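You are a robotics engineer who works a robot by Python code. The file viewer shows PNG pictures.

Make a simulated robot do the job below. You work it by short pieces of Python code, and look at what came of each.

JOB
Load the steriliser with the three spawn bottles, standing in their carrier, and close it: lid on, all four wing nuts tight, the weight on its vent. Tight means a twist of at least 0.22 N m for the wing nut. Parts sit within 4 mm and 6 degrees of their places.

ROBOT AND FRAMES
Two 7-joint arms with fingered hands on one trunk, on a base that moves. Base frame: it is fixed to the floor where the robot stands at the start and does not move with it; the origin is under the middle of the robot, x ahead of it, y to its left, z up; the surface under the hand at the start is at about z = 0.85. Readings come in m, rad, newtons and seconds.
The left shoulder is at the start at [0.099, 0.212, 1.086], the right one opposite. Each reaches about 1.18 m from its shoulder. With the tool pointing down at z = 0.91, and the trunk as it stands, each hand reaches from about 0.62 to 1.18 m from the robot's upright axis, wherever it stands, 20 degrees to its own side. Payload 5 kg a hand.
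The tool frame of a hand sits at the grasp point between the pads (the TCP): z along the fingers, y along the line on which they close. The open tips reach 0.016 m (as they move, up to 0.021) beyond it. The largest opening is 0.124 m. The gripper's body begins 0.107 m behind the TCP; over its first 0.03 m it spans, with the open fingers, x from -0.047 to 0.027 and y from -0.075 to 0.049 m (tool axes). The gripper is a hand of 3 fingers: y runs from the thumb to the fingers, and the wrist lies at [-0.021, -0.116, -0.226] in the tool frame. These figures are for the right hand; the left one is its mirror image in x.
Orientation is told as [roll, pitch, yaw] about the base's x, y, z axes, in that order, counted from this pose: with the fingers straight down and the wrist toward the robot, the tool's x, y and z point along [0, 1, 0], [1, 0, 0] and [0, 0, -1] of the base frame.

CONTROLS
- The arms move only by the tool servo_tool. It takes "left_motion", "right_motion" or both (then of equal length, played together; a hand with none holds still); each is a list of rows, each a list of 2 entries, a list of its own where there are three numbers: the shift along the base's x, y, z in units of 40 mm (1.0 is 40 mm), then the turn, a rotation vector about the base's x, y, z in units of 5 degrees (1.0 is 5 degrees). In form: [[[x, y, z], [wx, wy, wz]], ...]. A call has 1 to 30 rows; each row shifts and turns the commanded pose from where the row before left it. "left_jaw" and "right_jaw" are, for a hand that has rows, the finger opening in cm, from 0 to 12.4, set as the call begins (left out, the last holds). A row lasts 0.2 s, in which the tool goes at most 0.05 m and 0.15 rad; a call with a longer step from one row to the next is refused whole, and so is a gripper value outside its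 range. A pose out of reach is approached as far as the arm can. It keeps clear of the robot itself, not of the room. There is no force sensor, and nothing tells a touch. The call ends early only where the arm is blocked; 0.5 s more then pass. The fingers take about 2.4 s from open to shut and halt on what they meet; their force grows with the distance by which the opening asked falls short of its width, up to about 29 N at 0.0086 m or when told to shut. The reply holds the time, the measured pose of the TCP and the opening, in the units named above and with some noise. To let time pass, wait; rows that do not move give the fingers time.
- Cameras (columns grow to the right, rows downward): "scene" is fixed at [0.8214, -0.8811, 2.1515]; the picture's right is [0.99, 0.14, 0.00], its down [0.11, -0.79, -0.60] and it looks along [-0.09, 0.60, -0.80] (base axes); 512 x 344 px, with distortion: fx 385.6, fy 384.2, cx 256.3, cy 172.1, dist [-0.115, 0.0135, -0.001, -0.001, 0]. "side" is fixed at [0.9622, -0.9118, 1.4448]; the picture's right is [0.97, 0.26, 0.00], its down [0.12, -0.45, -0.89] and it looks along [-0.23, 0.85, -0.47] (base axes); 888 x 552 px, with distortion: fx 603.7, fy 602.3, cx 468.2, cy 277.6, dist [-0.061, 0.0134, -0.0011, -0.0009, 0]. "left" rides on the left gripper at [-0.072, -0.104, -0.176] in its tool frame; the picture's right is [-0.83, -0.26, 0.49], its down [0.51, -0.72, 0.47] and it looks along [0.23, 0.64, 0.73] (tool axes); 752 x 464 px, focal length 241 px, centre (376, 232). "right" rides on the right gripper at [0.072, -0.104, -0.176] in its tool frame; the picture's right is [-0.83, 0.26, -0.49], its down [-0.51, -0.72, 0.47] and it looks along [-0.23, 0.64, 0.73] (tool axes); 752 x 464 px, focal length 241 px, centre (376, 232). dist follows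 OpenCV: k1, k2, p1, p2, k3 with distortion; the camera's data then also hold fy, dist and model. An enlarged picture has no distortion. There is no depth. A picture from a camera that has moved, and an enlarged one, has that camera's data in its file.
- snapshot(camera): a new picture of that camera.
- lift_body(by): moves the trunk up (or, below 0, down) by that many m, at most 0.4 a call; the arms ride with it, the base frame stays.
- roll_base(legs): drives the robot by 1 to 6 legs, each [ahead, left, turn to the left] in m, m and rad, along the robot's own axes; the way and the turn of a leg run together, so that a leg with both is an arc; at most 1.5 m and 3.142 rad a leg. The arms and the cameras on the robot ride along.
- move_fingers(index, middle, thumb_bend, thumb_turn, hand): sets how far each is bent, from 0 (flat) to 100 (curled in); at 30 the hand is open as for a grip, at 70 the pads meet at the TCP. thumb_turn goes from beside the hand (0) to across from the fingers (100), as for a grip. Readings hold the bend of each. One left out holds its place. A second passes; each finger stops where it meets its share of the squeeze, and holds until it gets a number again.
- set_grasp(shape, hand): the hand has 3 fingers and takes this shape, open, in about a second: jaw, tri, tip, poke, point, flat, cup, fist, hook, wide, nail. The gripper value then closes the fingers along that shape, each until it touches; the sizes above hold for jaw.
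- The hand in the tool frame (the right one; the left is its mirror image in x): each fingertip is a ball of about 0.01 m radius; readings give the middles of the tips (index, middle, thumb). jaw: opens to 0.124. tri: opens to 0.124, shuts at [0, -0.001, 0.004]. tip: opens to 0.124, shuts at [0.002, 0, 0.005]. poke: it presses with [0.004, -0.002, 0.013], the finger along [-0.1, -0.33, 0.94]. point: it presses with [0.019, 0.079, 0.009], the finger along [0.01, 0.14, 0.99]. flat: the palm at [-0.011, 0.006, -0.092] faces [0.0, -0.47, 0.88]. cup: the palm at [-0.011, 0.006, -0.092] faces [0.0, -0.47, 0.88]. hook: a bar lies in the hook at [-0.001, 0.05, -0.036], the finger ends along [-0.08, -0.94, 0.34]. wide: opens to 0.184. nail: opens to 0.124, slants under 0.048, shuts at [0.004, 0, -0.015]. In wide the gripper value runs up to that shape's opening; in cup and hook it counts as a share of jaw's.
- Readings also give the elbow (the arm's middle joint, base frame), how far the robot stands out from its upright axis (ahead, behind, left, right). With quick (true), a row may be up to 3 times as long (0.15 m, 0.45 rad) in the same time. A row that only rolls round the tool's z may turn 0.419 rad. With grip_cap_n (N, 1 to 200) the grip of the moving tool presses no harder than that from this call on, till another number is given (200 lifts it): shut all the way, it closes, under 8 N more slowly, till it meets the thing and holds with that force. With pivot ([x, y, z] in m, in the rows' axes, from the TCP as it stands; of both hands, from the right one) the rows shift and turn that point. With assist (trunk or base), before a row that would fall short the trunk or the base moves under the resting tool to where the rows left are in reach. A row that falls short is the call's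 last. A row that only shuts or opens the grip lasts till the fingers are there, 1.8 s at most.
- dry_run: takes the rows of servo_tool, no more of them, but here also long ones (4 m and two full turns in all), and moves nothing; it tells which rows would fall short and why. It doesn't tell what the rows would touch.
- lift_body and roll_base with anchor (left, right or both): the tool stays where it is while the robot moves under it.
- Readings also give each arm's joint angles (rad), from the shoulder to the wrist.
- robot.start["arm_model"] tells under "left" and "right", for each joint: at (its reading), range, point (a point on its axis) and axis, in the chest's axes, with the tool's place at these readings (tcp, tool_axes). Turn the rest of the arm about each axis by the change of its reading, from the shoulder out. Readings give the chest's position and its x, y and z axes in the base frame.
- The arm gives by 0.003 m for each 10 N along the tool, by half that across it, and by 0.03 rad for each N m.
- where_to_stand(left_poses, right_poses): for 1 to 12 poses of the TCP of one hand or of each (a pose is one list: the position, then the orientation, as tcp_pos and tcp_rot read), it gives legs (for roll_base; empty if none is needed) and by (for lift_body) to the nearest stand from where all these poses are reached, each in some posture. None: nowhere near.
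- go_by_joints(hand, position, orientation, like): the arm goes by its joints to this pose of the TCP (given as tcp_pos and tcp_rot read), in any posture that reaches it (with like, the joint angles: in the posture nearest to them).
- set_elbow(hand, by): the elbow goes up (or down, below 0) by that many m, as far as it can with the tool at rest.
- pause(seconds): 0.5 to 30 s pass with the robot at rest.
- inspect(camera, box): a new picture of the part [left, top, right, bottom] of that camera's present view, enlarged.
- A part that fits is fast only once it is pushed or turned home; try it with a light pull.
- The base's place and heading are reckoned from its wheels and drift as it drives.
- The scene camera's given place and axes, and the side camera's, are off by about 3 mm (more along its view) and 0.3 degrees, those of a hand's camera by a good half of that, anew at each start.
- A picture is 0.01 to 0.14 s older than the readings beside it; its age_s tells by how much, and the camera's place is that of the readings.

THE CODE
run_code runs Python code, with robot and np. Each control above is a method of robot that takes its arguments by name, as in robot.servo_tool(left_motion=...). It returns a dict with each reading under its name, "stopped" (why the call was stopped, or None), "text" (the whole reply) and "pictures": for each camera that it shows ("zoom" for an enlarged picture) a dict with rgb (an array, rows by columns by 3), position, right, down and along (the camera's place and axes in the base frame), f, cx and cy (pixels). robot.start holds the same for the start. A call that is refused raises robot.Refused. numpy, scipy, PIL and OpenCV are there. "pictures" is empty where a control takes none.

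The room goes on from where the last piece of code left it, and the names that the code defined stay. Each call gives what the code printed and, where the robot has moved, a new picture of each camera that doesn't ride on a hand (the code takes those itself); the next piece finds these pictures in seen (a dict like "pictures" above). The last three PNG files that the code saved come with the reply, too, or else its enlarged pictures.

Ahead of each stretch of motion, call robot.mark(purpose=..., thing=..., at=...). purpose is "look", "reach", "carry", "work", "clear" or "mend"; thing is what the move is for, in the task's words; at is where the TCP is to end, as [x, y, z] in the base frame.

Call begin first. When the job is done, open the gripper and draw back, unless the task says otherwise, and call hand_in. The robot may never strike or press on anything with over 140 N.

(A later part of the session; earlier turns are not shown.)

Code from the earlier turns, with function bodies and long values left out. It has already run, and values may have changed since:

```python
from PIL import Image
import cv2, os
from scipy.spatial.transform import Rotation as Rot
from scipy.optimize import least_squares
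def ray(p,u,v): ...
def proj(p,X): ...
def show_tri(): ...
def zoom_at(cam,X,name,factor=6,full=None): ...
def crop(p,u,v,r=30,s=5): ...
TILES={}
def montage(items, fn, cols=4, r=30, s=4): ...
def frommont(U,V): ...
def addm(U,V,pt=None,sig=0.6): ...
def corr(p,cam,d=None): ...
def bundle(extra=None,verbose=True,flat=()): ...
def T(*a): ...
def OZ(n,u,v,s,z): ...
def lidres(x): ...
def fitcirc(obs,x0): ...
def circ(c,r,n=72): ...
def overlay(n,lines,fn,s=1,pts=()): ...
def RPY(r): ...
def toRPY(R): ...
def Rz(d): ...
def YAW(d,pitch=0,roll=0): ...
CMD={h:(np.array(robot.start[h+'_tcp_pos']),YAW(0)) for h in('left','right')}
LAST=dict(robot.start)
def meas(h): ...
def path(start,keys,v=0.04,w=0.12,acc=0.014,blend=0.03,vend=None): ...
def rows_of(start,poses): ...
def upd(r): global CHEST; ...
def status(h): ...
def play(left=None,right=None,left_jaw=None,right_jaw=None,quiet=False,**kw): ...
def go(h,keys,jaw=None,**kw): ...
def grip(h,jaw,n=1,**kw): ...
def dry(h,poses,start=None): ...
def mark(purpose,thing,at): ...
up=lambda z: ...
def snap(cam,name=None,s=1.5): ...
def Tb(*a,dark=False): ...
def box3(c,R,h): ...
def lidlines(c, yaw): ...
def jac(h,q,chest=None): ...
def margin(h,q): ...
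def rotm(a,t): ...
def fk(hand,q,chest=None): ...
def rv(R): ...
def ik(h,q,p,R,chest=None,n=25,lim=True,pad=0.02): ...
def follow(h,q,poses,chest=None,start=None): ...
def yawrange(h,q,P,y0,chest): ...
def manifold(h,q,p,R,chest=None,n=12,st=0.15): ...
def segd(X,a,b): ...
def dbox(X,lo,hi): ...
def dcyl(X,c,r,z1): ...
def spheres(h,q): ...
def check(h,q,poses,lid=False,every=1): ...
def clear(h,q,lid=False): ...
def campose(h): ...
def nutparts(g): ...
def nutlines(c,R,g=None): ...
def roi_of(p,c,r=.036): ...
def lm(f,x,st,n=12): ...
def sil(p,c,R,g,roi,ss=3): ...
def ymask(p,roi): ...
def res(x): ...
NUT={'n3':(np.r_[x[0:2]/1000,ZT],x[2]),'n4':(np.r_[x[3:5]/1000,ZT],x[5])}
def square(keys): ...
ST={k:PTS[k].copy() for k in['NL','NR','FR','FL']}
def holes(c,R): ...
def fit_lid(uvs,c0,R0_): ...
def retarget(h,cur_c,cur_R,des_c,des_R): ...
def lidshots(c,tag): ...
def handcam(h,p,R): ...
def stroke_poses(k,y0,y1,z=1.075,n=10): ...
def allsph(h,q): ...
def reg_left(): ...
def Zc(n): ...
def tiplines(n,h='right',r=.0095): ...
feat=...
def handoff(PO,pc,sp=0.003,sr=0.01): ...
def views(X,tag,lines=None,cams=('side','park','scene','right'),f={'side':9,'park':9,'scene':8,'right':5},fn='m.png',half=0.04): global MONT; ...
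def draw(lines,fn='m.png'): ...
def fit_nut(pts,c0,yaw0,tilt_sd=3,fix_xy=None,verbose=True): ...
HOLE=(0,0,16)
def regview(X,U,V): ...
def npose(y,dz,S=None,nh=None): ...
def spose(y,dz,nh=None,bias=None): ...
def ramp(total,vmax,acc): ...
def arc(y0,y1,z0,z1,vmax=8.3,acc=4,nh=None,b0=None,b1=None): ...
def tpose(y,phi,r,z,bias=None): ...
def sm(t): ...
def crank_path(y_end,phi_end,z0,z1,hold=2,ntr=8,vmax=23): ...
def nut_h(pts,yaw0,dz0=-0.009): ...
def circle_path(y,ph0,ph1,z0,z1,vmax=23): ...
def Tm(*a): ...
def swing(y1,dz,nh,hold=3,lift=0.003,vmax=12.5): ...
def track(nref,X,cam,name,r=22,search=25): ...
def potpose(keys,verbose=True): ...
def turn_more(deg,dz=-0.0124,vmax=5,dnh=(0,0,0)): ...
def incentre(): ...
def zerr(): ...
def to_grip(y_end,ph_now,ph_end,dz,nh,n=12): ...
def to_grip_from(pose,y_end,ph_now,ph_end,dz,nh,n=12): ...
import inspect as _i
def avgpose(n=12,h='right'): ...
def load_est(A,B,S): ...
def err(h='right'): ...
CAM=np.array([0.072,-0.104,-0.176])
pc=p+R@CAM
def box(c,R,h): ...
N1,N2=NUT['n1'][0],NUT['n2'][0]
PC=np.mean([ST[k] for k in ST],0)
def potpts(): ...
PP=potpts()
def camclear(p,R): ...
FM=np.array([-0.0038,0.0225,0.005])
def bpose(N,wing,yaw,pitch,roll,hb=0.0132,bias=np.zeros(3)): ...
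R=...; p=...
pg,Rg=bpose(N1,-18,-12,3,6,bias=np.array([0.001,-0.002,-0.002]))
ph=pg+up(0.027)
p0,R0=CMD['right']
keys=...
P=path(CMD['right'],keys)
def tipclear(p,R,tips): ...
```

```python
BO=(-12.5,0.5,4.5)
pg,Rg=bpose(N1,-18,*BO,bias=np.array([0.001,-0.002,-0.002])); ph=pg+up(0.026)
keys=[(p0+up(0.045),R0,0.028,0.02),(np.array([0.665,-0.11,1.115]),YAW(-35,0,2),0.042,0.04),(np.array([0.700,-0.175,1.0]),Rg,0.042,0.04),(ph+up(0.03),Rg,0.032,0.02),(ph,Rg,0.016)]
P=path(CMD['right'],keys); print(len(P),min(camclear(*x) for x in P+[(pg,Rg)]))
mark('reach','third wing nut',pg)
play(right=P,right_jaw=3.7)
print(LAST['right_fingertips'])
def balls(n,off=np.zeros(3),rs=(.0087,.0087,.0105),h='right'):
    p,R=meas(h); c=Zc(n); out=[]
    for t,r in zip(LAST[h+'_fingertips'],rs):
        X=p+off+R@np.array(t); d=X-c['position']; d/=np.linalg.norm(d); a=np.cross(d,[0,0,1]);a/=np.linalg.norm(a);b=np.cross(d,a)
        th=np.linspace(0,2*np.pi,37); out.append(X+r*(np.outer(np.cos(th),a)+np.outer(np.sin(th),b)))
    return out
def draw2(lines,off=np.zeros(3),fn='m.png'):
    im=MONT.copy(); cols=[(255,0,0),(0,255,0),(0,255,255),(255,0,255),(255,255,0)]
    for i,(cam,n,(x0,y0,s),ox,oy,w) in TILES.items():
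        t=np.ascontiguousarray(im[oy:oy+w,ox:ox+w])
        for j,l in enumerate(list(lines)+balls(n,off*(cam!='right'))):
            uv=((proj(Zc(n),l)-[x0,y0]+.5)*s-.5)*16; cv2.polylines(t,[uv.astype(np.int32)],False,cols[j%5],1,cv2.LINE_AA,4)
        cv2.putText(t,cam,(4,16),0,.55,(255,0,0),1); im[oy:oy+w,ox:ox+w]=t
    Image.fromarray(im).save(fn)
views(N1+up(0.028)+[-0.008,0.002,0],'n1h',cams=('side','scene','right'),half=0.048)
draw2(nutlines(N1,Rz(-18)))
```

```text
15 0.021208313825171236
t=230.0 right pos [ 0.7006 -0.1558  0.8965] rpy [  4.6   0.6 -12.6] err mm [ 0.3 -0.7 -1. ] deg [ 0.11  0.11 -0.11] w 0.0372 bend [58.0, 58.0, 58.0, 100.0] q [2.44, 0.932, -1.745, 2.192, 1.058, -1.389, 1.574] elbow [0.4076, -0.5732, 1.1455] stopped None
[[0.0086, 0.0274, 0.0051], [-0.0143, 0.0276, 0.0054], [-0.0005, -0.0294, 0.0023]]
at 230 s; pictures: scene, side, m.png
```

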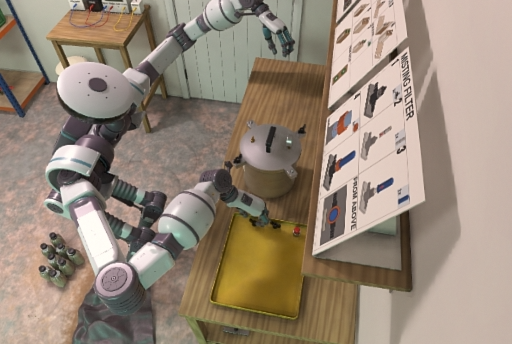

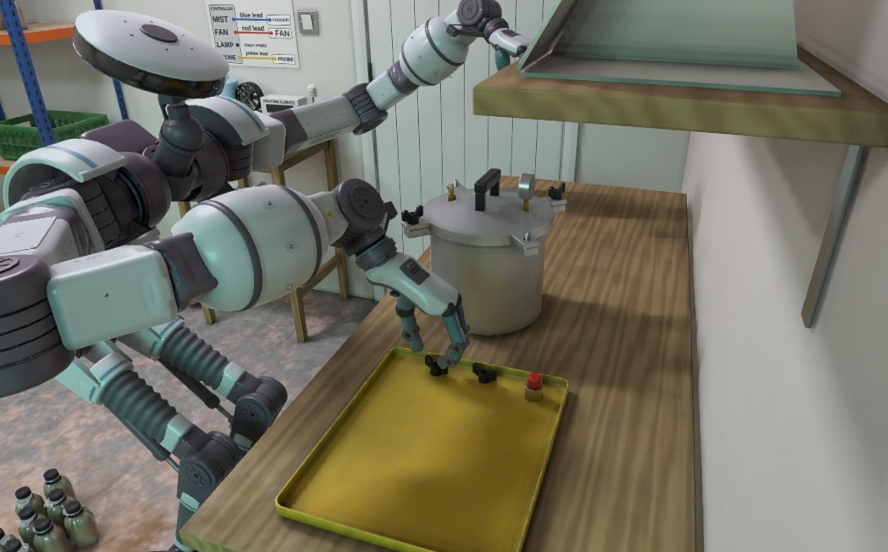

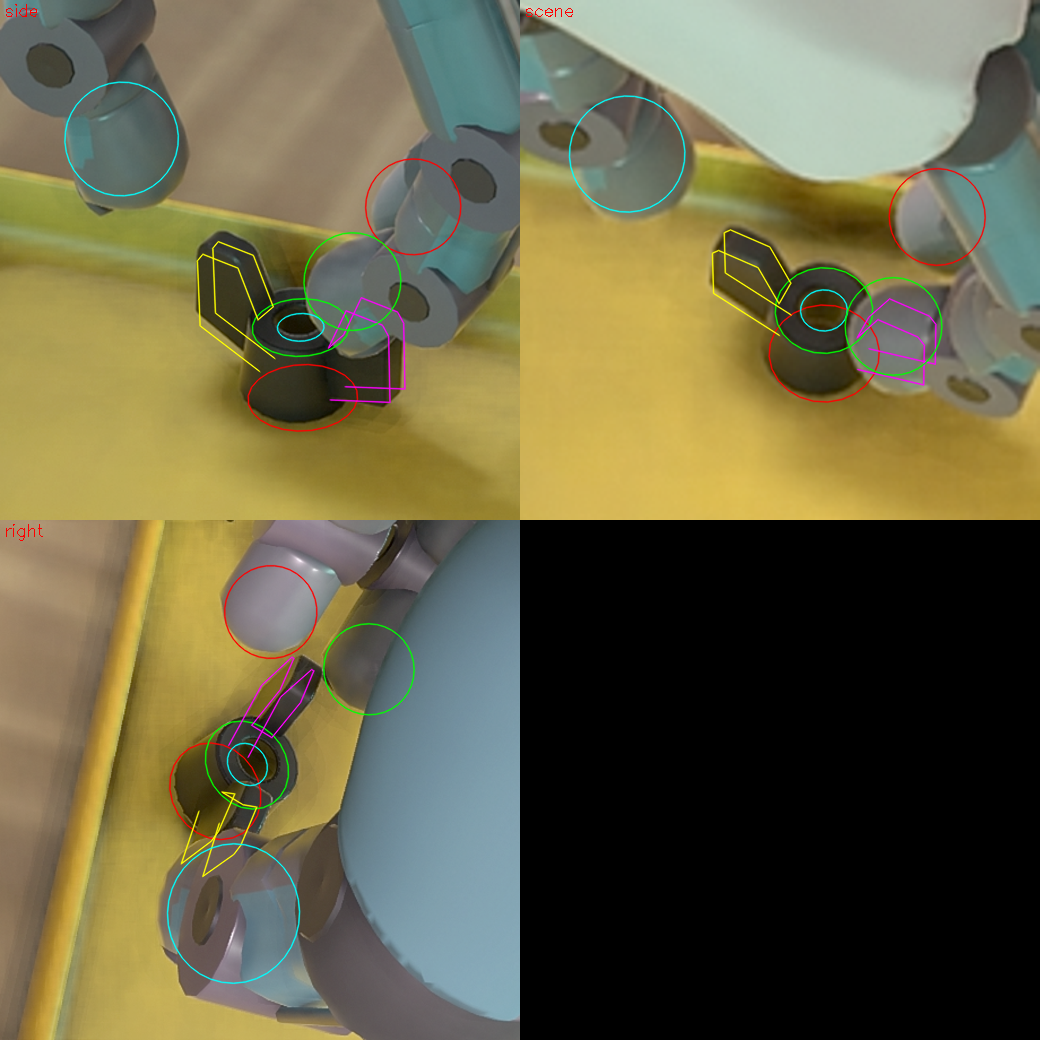

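```python
views(N1+up(0.027)+[0.012,-0.004,0],'n1h',cams=('side','scene','right'),half=0.03)
Image.fromarray(MONT).save('a.png')
```

```text
at 230 s; pictures: m.png, a.png
```

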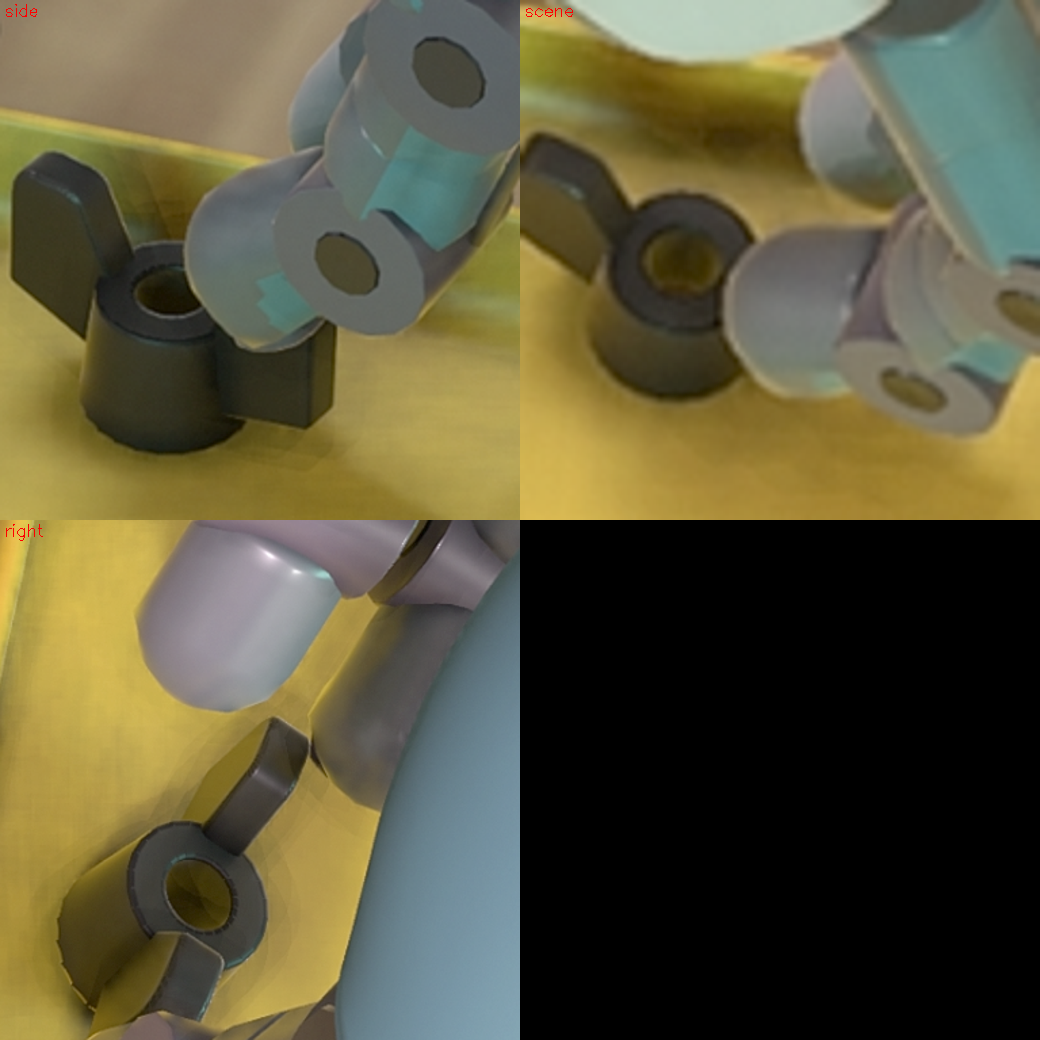

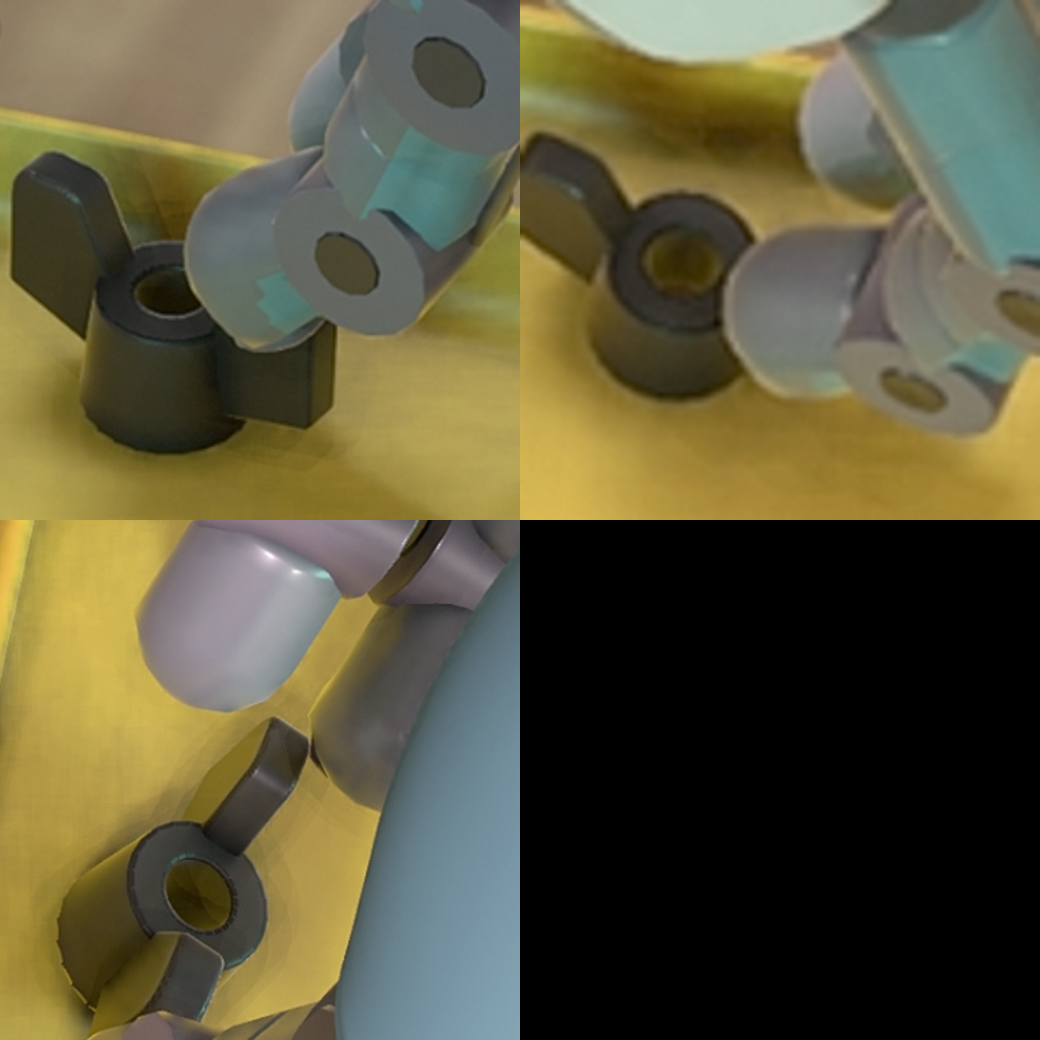

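```python
def fit_rel(hole,sil,N0,h='right',rs0=(.009,.009,.0105),verbose=True):
    p,R=meas(h); tips=np.array(LAST[h+'_fingertips'])
    Ho=[frommont(*x) for x in hole]; So=[(k,)+frommont(U,V) for k,pts in sil for U,V in pts]
    def rr(cam,n,u,v,x):
        o,d=ray(Zc(n),u,v)
        if cam==h:
            o=o+x[3:6]/1000; d=Rot.from_rotvec(np.radians(R@x[6:9])).apply(d)
        return o,d
    def res(x):
        r=[]
        for cam,n,u,v in Ho:
            o,d=rr(cam,n,u,v,x); e=N0+up(.016)+x[:3]/1000-o; r+=list((e-d*(e@d))*1000/0.2)
        for k,cam,n,u,v in So:
            o,d=rr(cam,n,u,v,x); e=p+x[3:6]/1000+R@tips[k]-o; r.append((np.linalg.norm(e-d*(e@d))-rs0[k]-x[9]/1000)*1000/0.4)
        return np.r_[r,x[:2]/3,x[2]/1,x[3:6]/4,x[6:9]/0.6,x[9]/0.7]
    s=least_squares(res,np.zeros(10)); x=s.x; C=np.linalg.inv(s.jac.T@s.jac); J=np.c_[-np.eye(3),np.eye(3),np.zeros((3,4))]
    if verbose: print('nut d',x[:3].round(2),'hand true-read',x[3:6].round(2),'cam rot',x[6:9].round(2),'dr',x[9].round(2),'rel',(x[3:6]-x[:3]).round(2),'sd',np.sqrt(np.diag(J@C@J.T)).round(2),'maxres',np.abs(s.fun[:-10]).max().round(1))
    return N0+x[:3]/1000,x[3:6]/1000
N1f,off=fit_rel([(172,291),(682,260),(198,895)],
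 [(1,[(184,255),(188,225),(200,203),(190,287)]),(0,[(289,135),(293,110)]),(1,[(726,310),(731,278),(750,247),(733,348),(755,378)]),(0,[(802,125),(808,92),(810,160),(835,188),(865,202)]),
  (0,[(137,625),(143,660),(170,695),(205,710),(245,708)]),(1,[(311,722),(316,755),(335,787),(365,806)])],N1)
p,R=meas('right')
for t in LAST['right_fingertips']: print((Rz(18)@(p+off+R@np.array(t)-N1f)*1000).round(1))
draw2(nutlines(N1f,Rz(-18)),off)
```

```text
nut d [-0.42 -0.08  1.58] hand true-read [ 1.15  0.07 -2.32] cam rot [0.11 0.18 0.45] dr -0.05 rel [ 1.57  0.15 -3.9 ] sd [0.36 0.24 0.4 ] maxres 3.2
[17.6 14.4 37.1]
[20.  -8.3 35. ]
[-38.   -0.2  39.8]
at 230 s; pictures: m.png
```

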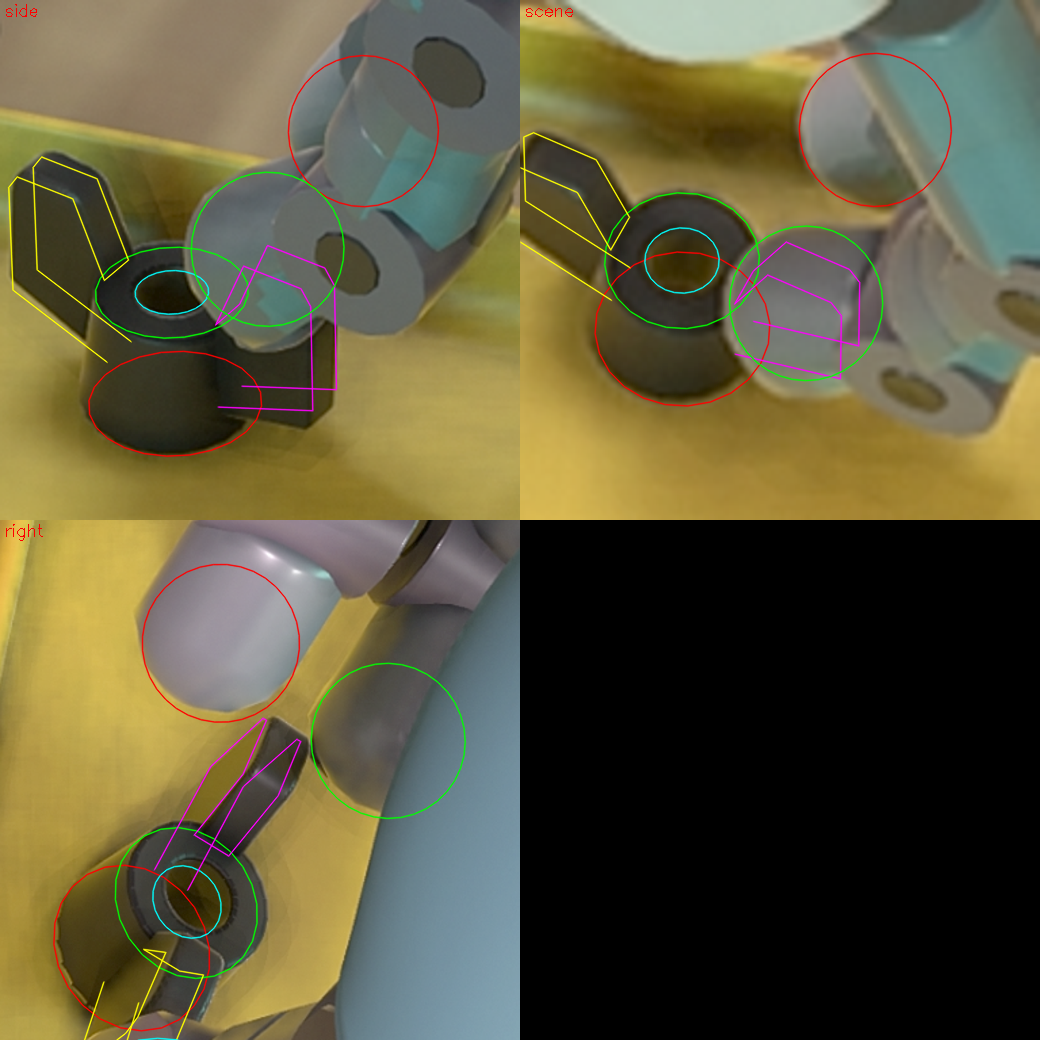

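```python
def rect(n,X,half=0.03,px=520):
    c=Zc(n); d=X-c['position']; D=np.linalg.norm(d); d/=D; a=np.cross(d,[0,0,1]);a/=np.linalg.norm(a);b=np.cross(d,a)
    g=np.linspace(-half,half,px); G=X+g[None,:,None]*a+g[:,None,None]*b
    uv=proj(c,G.reshape(-1,3)).reshape(px,px,2).astype(np.float32)
    im=cv2.remap(np.asarray(c['rgb']).astype(np.uint8),uv[...,0],uv[...,1],cv2.INTER_CUBIC); return (255*(im/255.)**.75).astype(np.uint8)
X=N1+up(.013)
a,b,c,d=rect('s_tray',X),rect('s_n1h',X),rect('c_tray',X),rect('c_n1h',X)
def edge(a,b):
    e=cv2.Canny(cv2.GaussianBlur(cv2.cvtColor(a,cv2.COLOR_RGB2GRAY),(0,0),2),12,30); o=b.copy(); o[e>0]=(255,0,0); return o
Image.fromarray(np.vstack([np.hstack([a,edge(a,b)]),np.hstack([c,edge(c,d)])])).save('a.png')
```

```text
at 230 s; pictures: a.png
```

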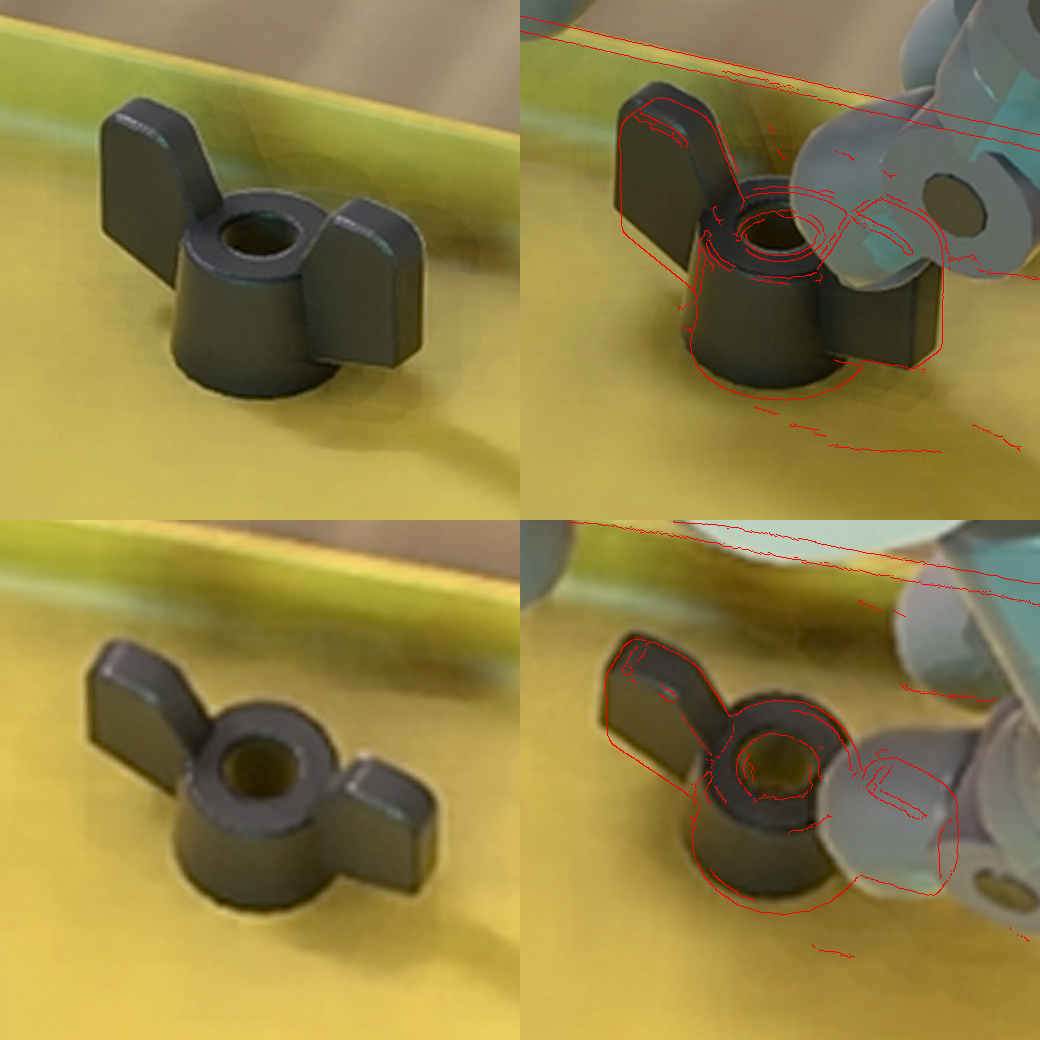

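```python
K,e=Tm((347,263),(913,389)); print(K,e,(Rz(18)@(K-N1)*1000).round(1))
p,R=meas('right'); print('knuckle face in tool',(R.T@(K-p-off)*1000).round(1), 'rel ball',(R.T@(K-p-off)*1000-np.array(LAST['right_fingertips'][1])*1000).round(1))
print('n2 wing tip in n1 frame',(Rz(18)@(N2+Rz(-18.5)@[-.0216,0,.026]-N1)*1000).round(1))
c,Rn,y=fit_nut([(HOLE,172,291),(HOLE,682,260),('foot',165,452),('foot',110,438),('foot',84,410),('foot',215,443),('foot',672,400),('foot',625,385),('foot',595,345),('foot',720,385)],N1,-18,tilt_sd=5)
print((c-N1)*1000)
```

```text
[ 0.7399 -0.1908  0.8989] [0.0102 0.0102] [ 38.  -18.9  48.1]
knuckle face in tool [-25.4  44.8  -7.2] rel ball [-11.1  17.2 -12.6]
n2 wing tip in n1 frame [52.  27.8 26. ]
foot [ 0.7081 -0.1602  0.8527] tilt [4.  4.1] yaw -26.1 maxres mm 0.3
[-1.5271  0.9157  1.9363]
at 230 s; pictures: none, as the robot has not moved
```

```python
Nn=np.array([0.7081,-0.1602,0.851]); BT=off+err()[0]; print('true-cmd',BT*1000)
def b2pose(N,wing,ori,xo,hb,bias,yo=0.0):
    R=YAW(*ori); u=Rz(wing)@[1,0,0]; v=Rz(wing)@[0,1,0]
    return N+xo*u+yo*v+up(hb)-R@np.array([-0.0034,0.033,0.005])-bias,R
BO=(-14,0.5,4.5)
ph,Rg=b2pose(Nn,-18,BO,0.0305,0.038,BT); pg,_=b2pose(Nn,-18,BO,0.0305,0.0140,BT)
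print((ph-CMD['right'][0])*1000,camclear(pg+BT,Rg))
p0,R0=CMD['right']
mark('reach','third wing nut',pg)
play(right=[(p0+up(0.003),R0),((p0+ph)/2+up(0.002),YAW(-13.2,.5,4.5)),(ph,Rg)],right_jaw=4.7)
print(LAST['right_fingertips'])
views(N1+up(0.027)+[0.012,-0.004,0],'n1i',cams=('side','scene','right'),half=0.034)
draw2(nutlines(Nn,Rz(-18)),off,'a.png')
```

```text
true-cmd [ 1.4937 -0.634  -3.2984]
[ 4.1111 -3.0143  0.3586] 0.01810653080120262
t=231.1 right pos [ 0.7057 -0.1587  0.8975] rpy [  4.6   0.5 -13.8] err mm [ 1.3 -0.6 -0.3] deg [ 0.07 -0.06  0.25] w 0.0461 bend [55.0, 55.0, 56.0, 100.0] q [2.452, 0.929, -1.758, 2.183, 1.058, -1.391, 1.588] elbow [0.4061, -0.578, 1.1507] stopped None
[[0.0087, 0.0331, 0.0048], [-0.0162, 0.0335, 0.005], [0.001, -0.0334, 0.003]]
at 231 s; pictures: scene, side, m.png, a.png
```

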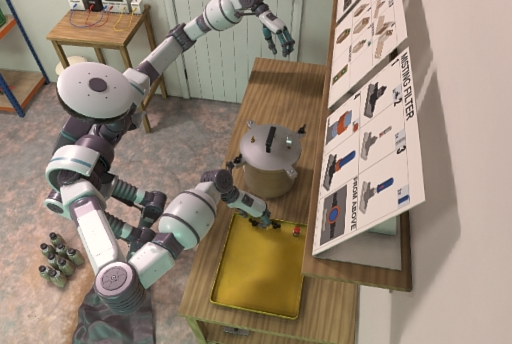

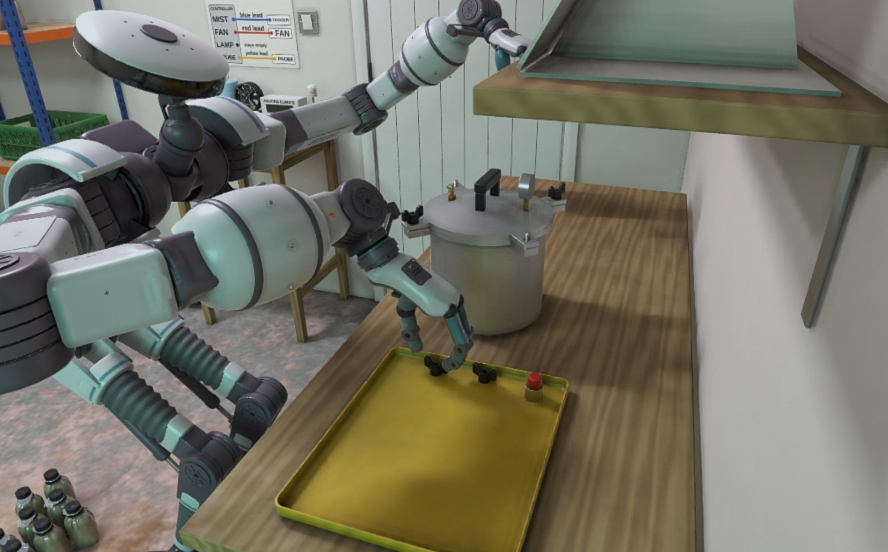

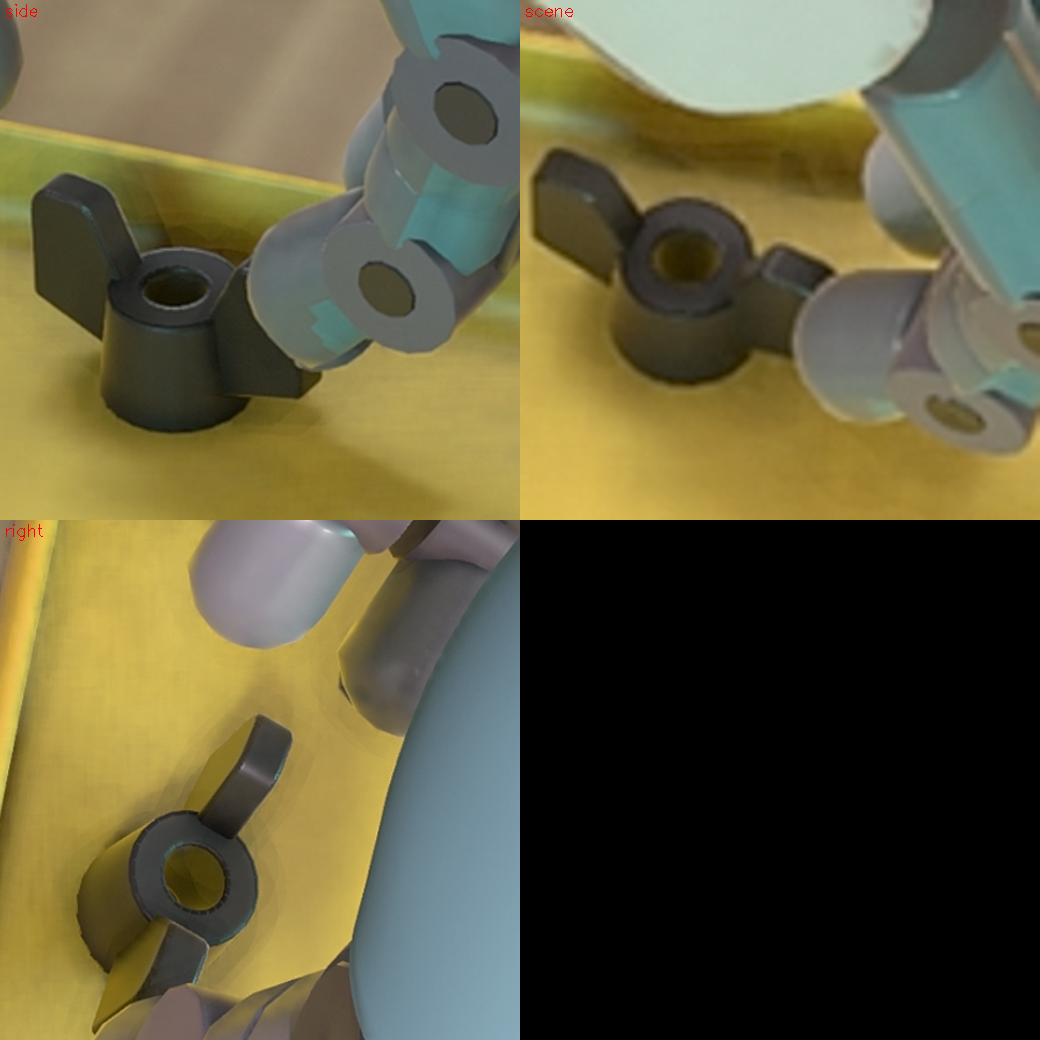

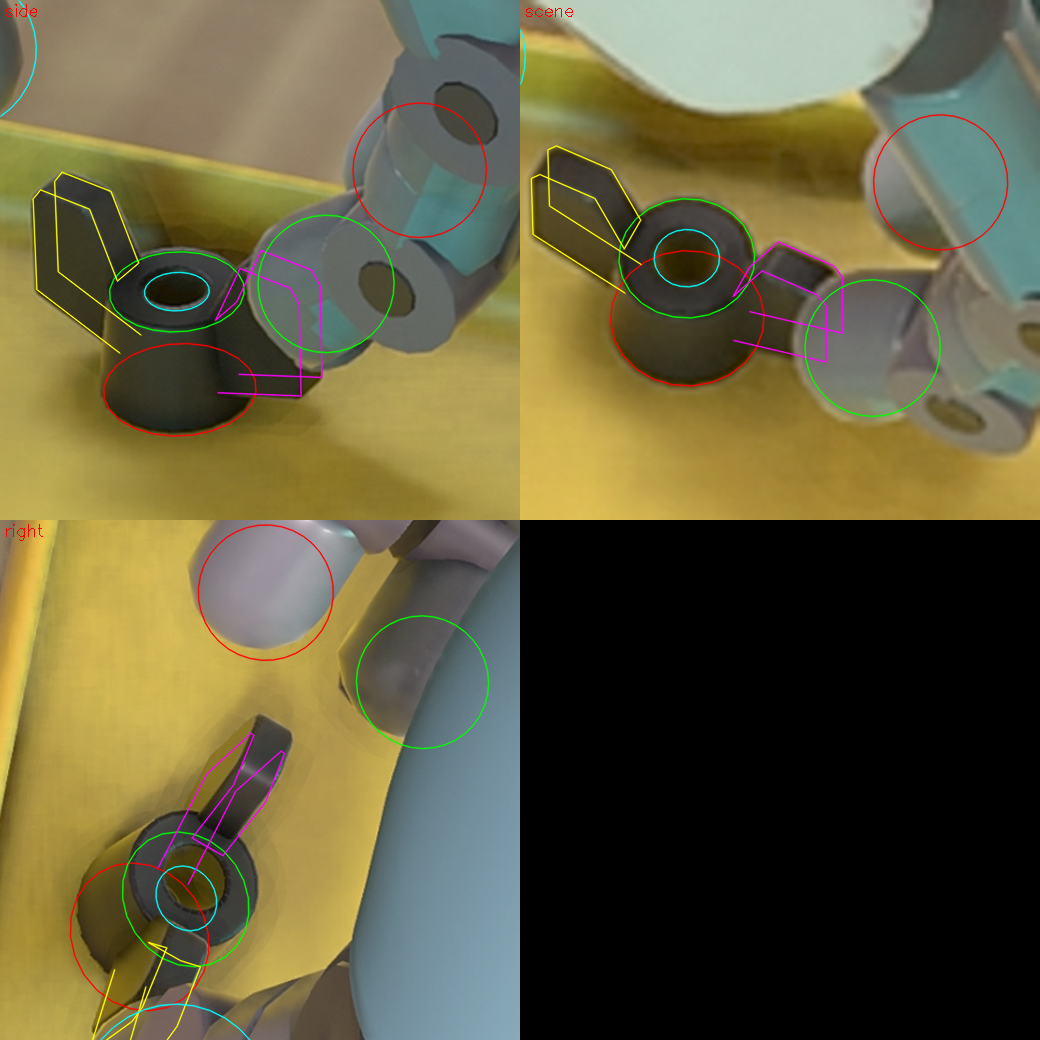

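```python
N1f,off=fit_rel([(176,287),(686,256),(194,878)],
 [(1,[(248,275),(251,305),(258,245),(275,225)]),(0,[(344,178),(348,150)]),(1,[(794,345),(799,312),(818,284),(801,378),(823,405)]),(0,[(864,180),(869,152),(872,215),(895,240),(925,254)]),
  (0,[(189,572),(196,603),(220,635),(255,648),(290,645)]),(1,[(339,657),(345,690),(365,720),(395,736)])],Nn,rs0=(.0095,.0095,.0105))
p,R=meas('right')
for t in LAST['right_fingertips']: print((Rz(18)@(p+off+R@np.array(t)-N1f)*1000).round(1))
draw2(nutlines(N1f,Rz(-18)),off)
```

```text
nut d [-0.09  0.05  0.5 ] hand true-read [ 0.92  0.81 -2.68] cam rot [ 0.64 -0.62 -0.18] dr 0.38 rel [ 1.01  0.77 -3.17] sd [0.37 0.25 0.37] maxres 1.3
[30.3 13.2 39. ]
[ 32.5 -11.5  36.8]
[-35.4   0.5  40.7]
at 231 s; pictures: m.png
```

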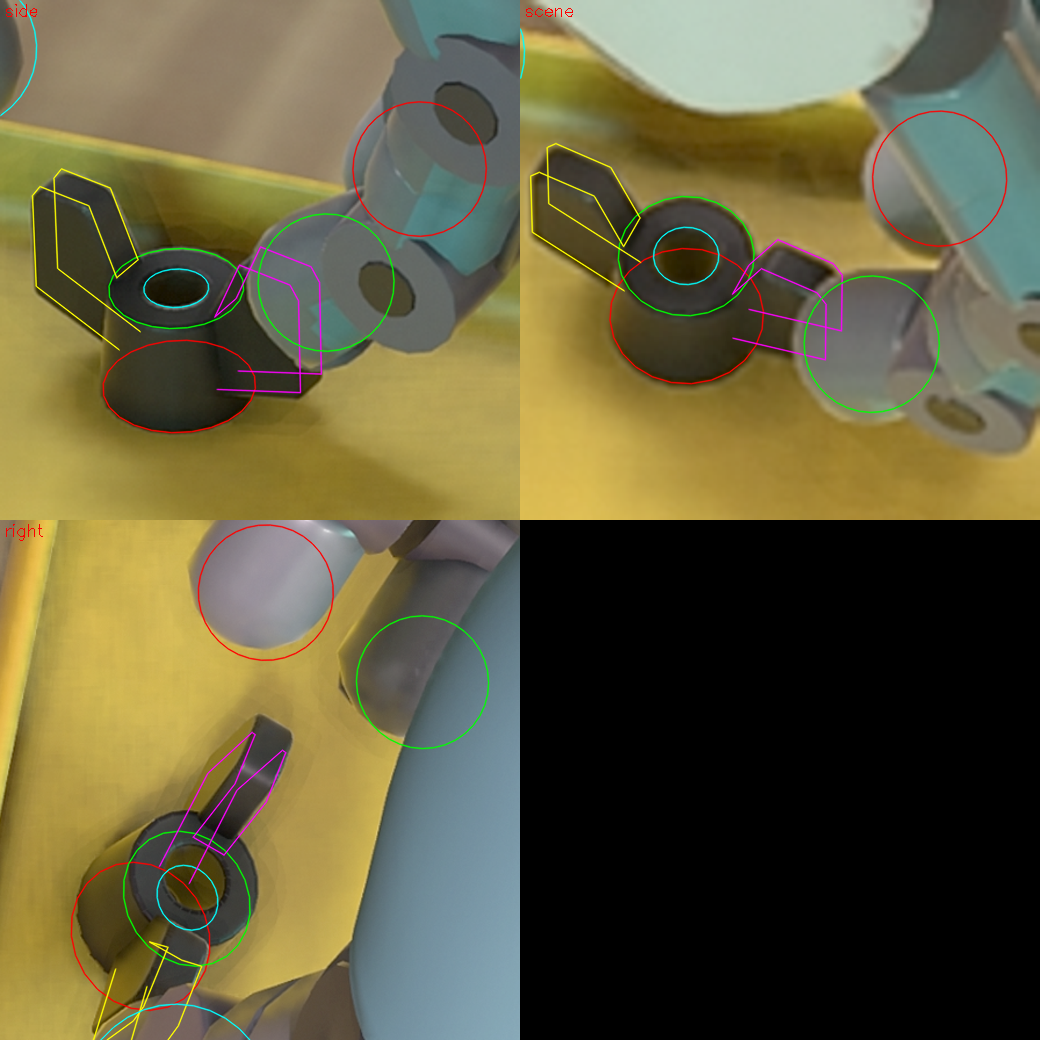

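```python
p0,R0=CMD['right']; pg=p0+Rz(-18)@[-0.0005,-0.0006,0]+up(-0.0238)
go('right',[(pg,R0,0.008)],acc=0.004)
print(LAST['right_fingertips'])
views(N1+up(0.015),'n1j',cams=('side','scene','right'),half=0.05)
draw2(nutlines(N1f,Rz(-18)),off)
```

```text
t=232.3 right pos [ 0.7031 -0.1594  0.8745] rpy [  4.6   0.5 -13.8] err mm [-0.6 -0.9  0.5] deg [ 0.07 -0.06  0.25] w 0.0461 bend [55.0, 55.0, 56.0, 100.0] q [2.414, 0.932, -1.768, 2.19, 1.012, -1.379, 1.606] elbow [0.4065, -0.5749, 1.1354] stopped None
[[0.0087, 0.0331, 0.0048], [-0.0162, 0.0335, 0.005], [0.001, -0.0334, 0.003]]
at 232 s; pictures: scene, side, m.png
```

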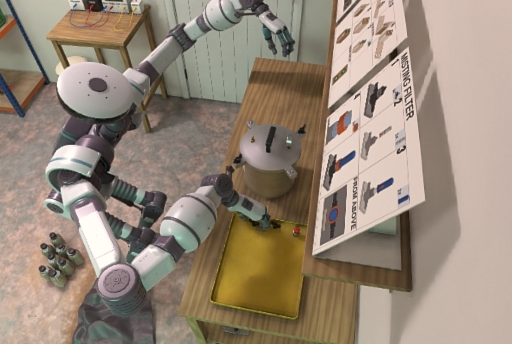

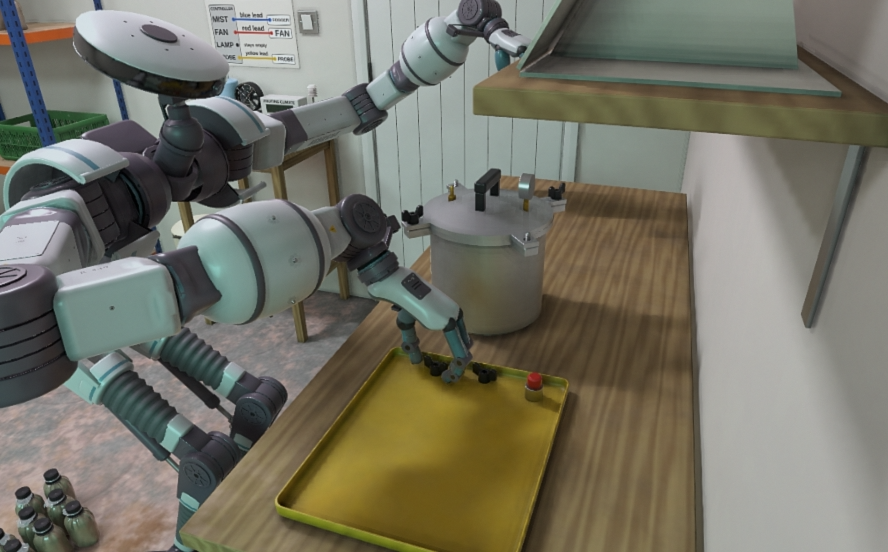

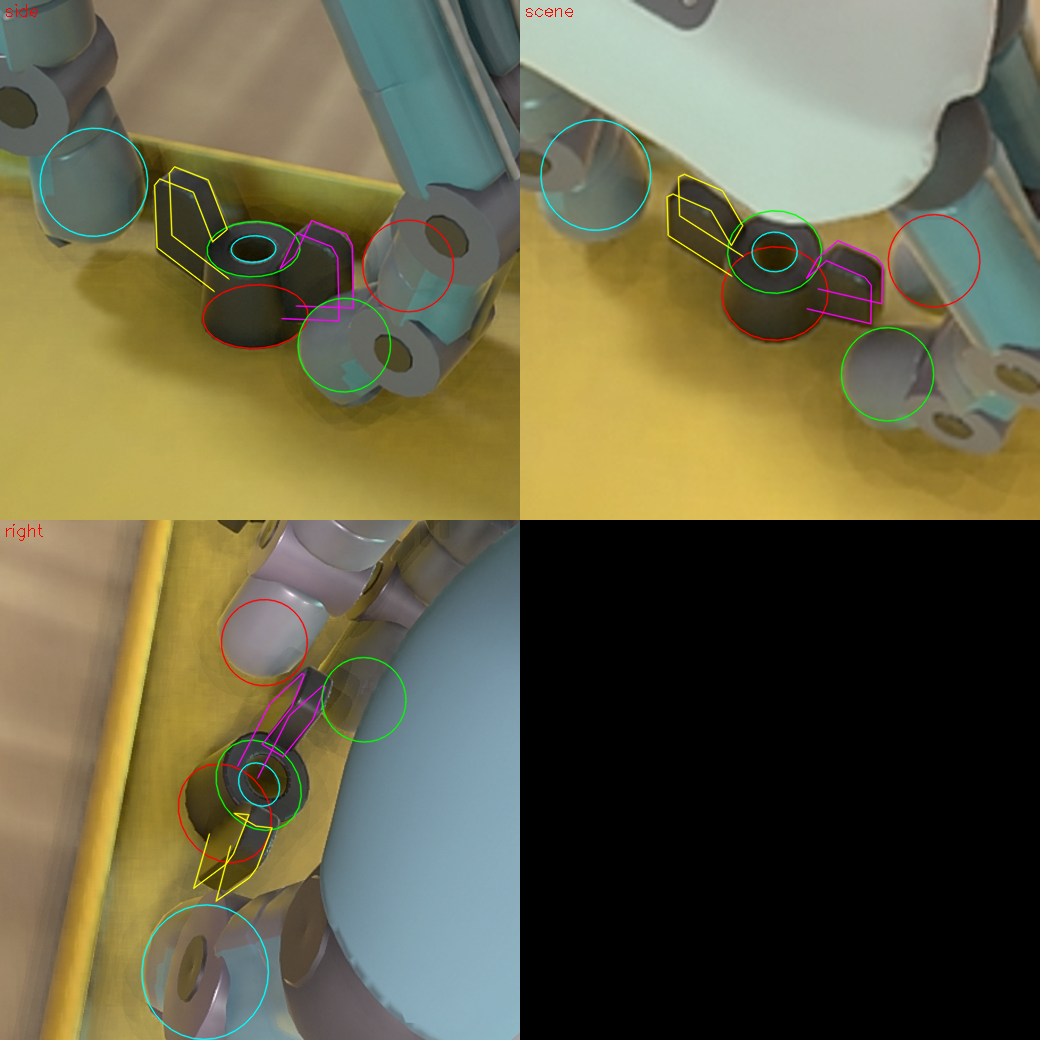

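```python
grip('right',0,grip_cap_n=12)
print(LAST['right_fingertips'])
views(N1+up(0.015),'n1k',cams=('side','scene','right'),half=0.04)
```

```text
t=233.4 right pos [ 0.703  -0.1595  0.8749] rpy [  4.6   0.5 -13.8] err mm [-0.7 -1.   0.9] deg [ 0.07 -0.06  0.25] w 0.03 bend [61.0, 64.0, 58.0, 100.0] q [2.414, 0.932, -1.768, 2.19, 1.012, -1.379, 1.606] elbow [0.4074, -0.575, 1.1383] stopped None
[[0.0092, 0.0223, 0.0048], [-0.016, 0.0188, 0.0055], [0.0001, -0.0305, 0.0044]]
at 233 s; pictures: scene, side, m.png
```

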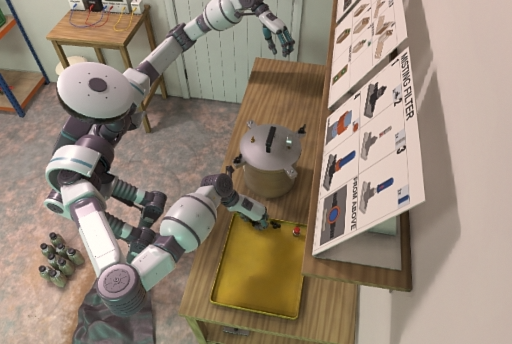

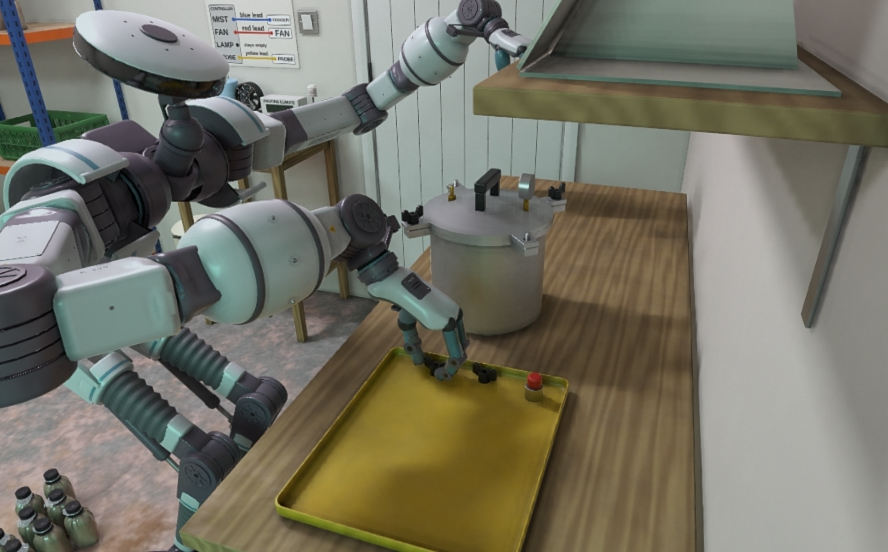

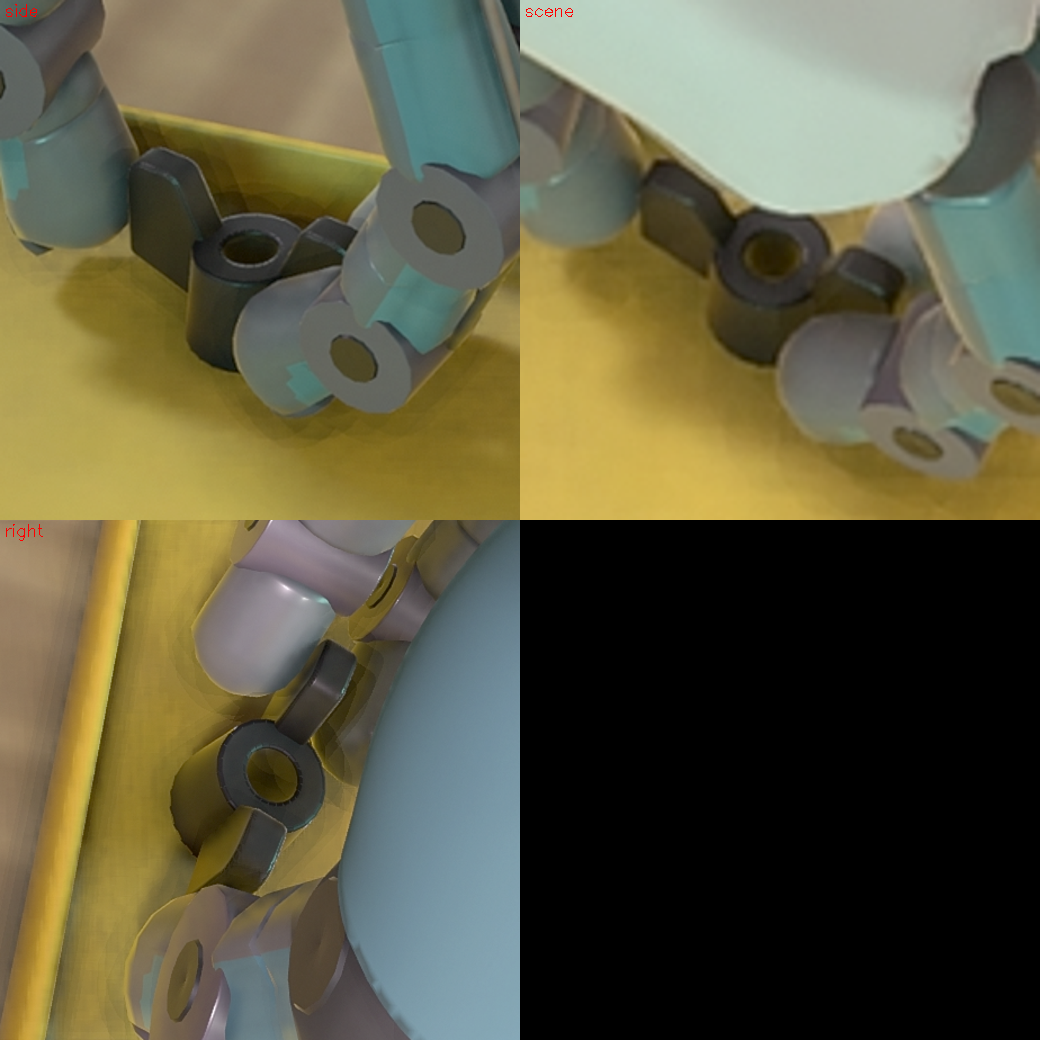

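```python
c,Rn,y=fit_nut([(HOLE,250,248),(HOLE,773,256),('top',195,252),('top',250,280),('top',250,213),('top',715,258),('top',831,258),('top',772,308),('foot',189,345),('foot',205,362),('foot',230,370),('foot',709,315),('foot',725,345),('foot',765,363),((-20.3,0,26),150,156),((-20.3,0,26),660,168)],N1f,-18,tilt_sd=5)
p,R=meas('right'); nh=R.T@(c-p-off); Rrel=R.T@Rn
print('nut foot in tool',nh*1000,'nut axis in tool',Rrel[:,2],'wing in tool',Rrel[:,0])
draw(nutlines(c,Rn))
```

```text
foot [ 0.7086 -0.1613  0.8518] tilt [-0.2 -0.5] yaw -20.6 maxres mm 0.62
nut foot in tool [-3.0913  5.3288 20.1694] nut axis in tool [ 0.0815 -0.0174 -0.9965] wing in tool [-0.1168  0.9928 -0.0269]
at 233 s; pictures: m.png
```

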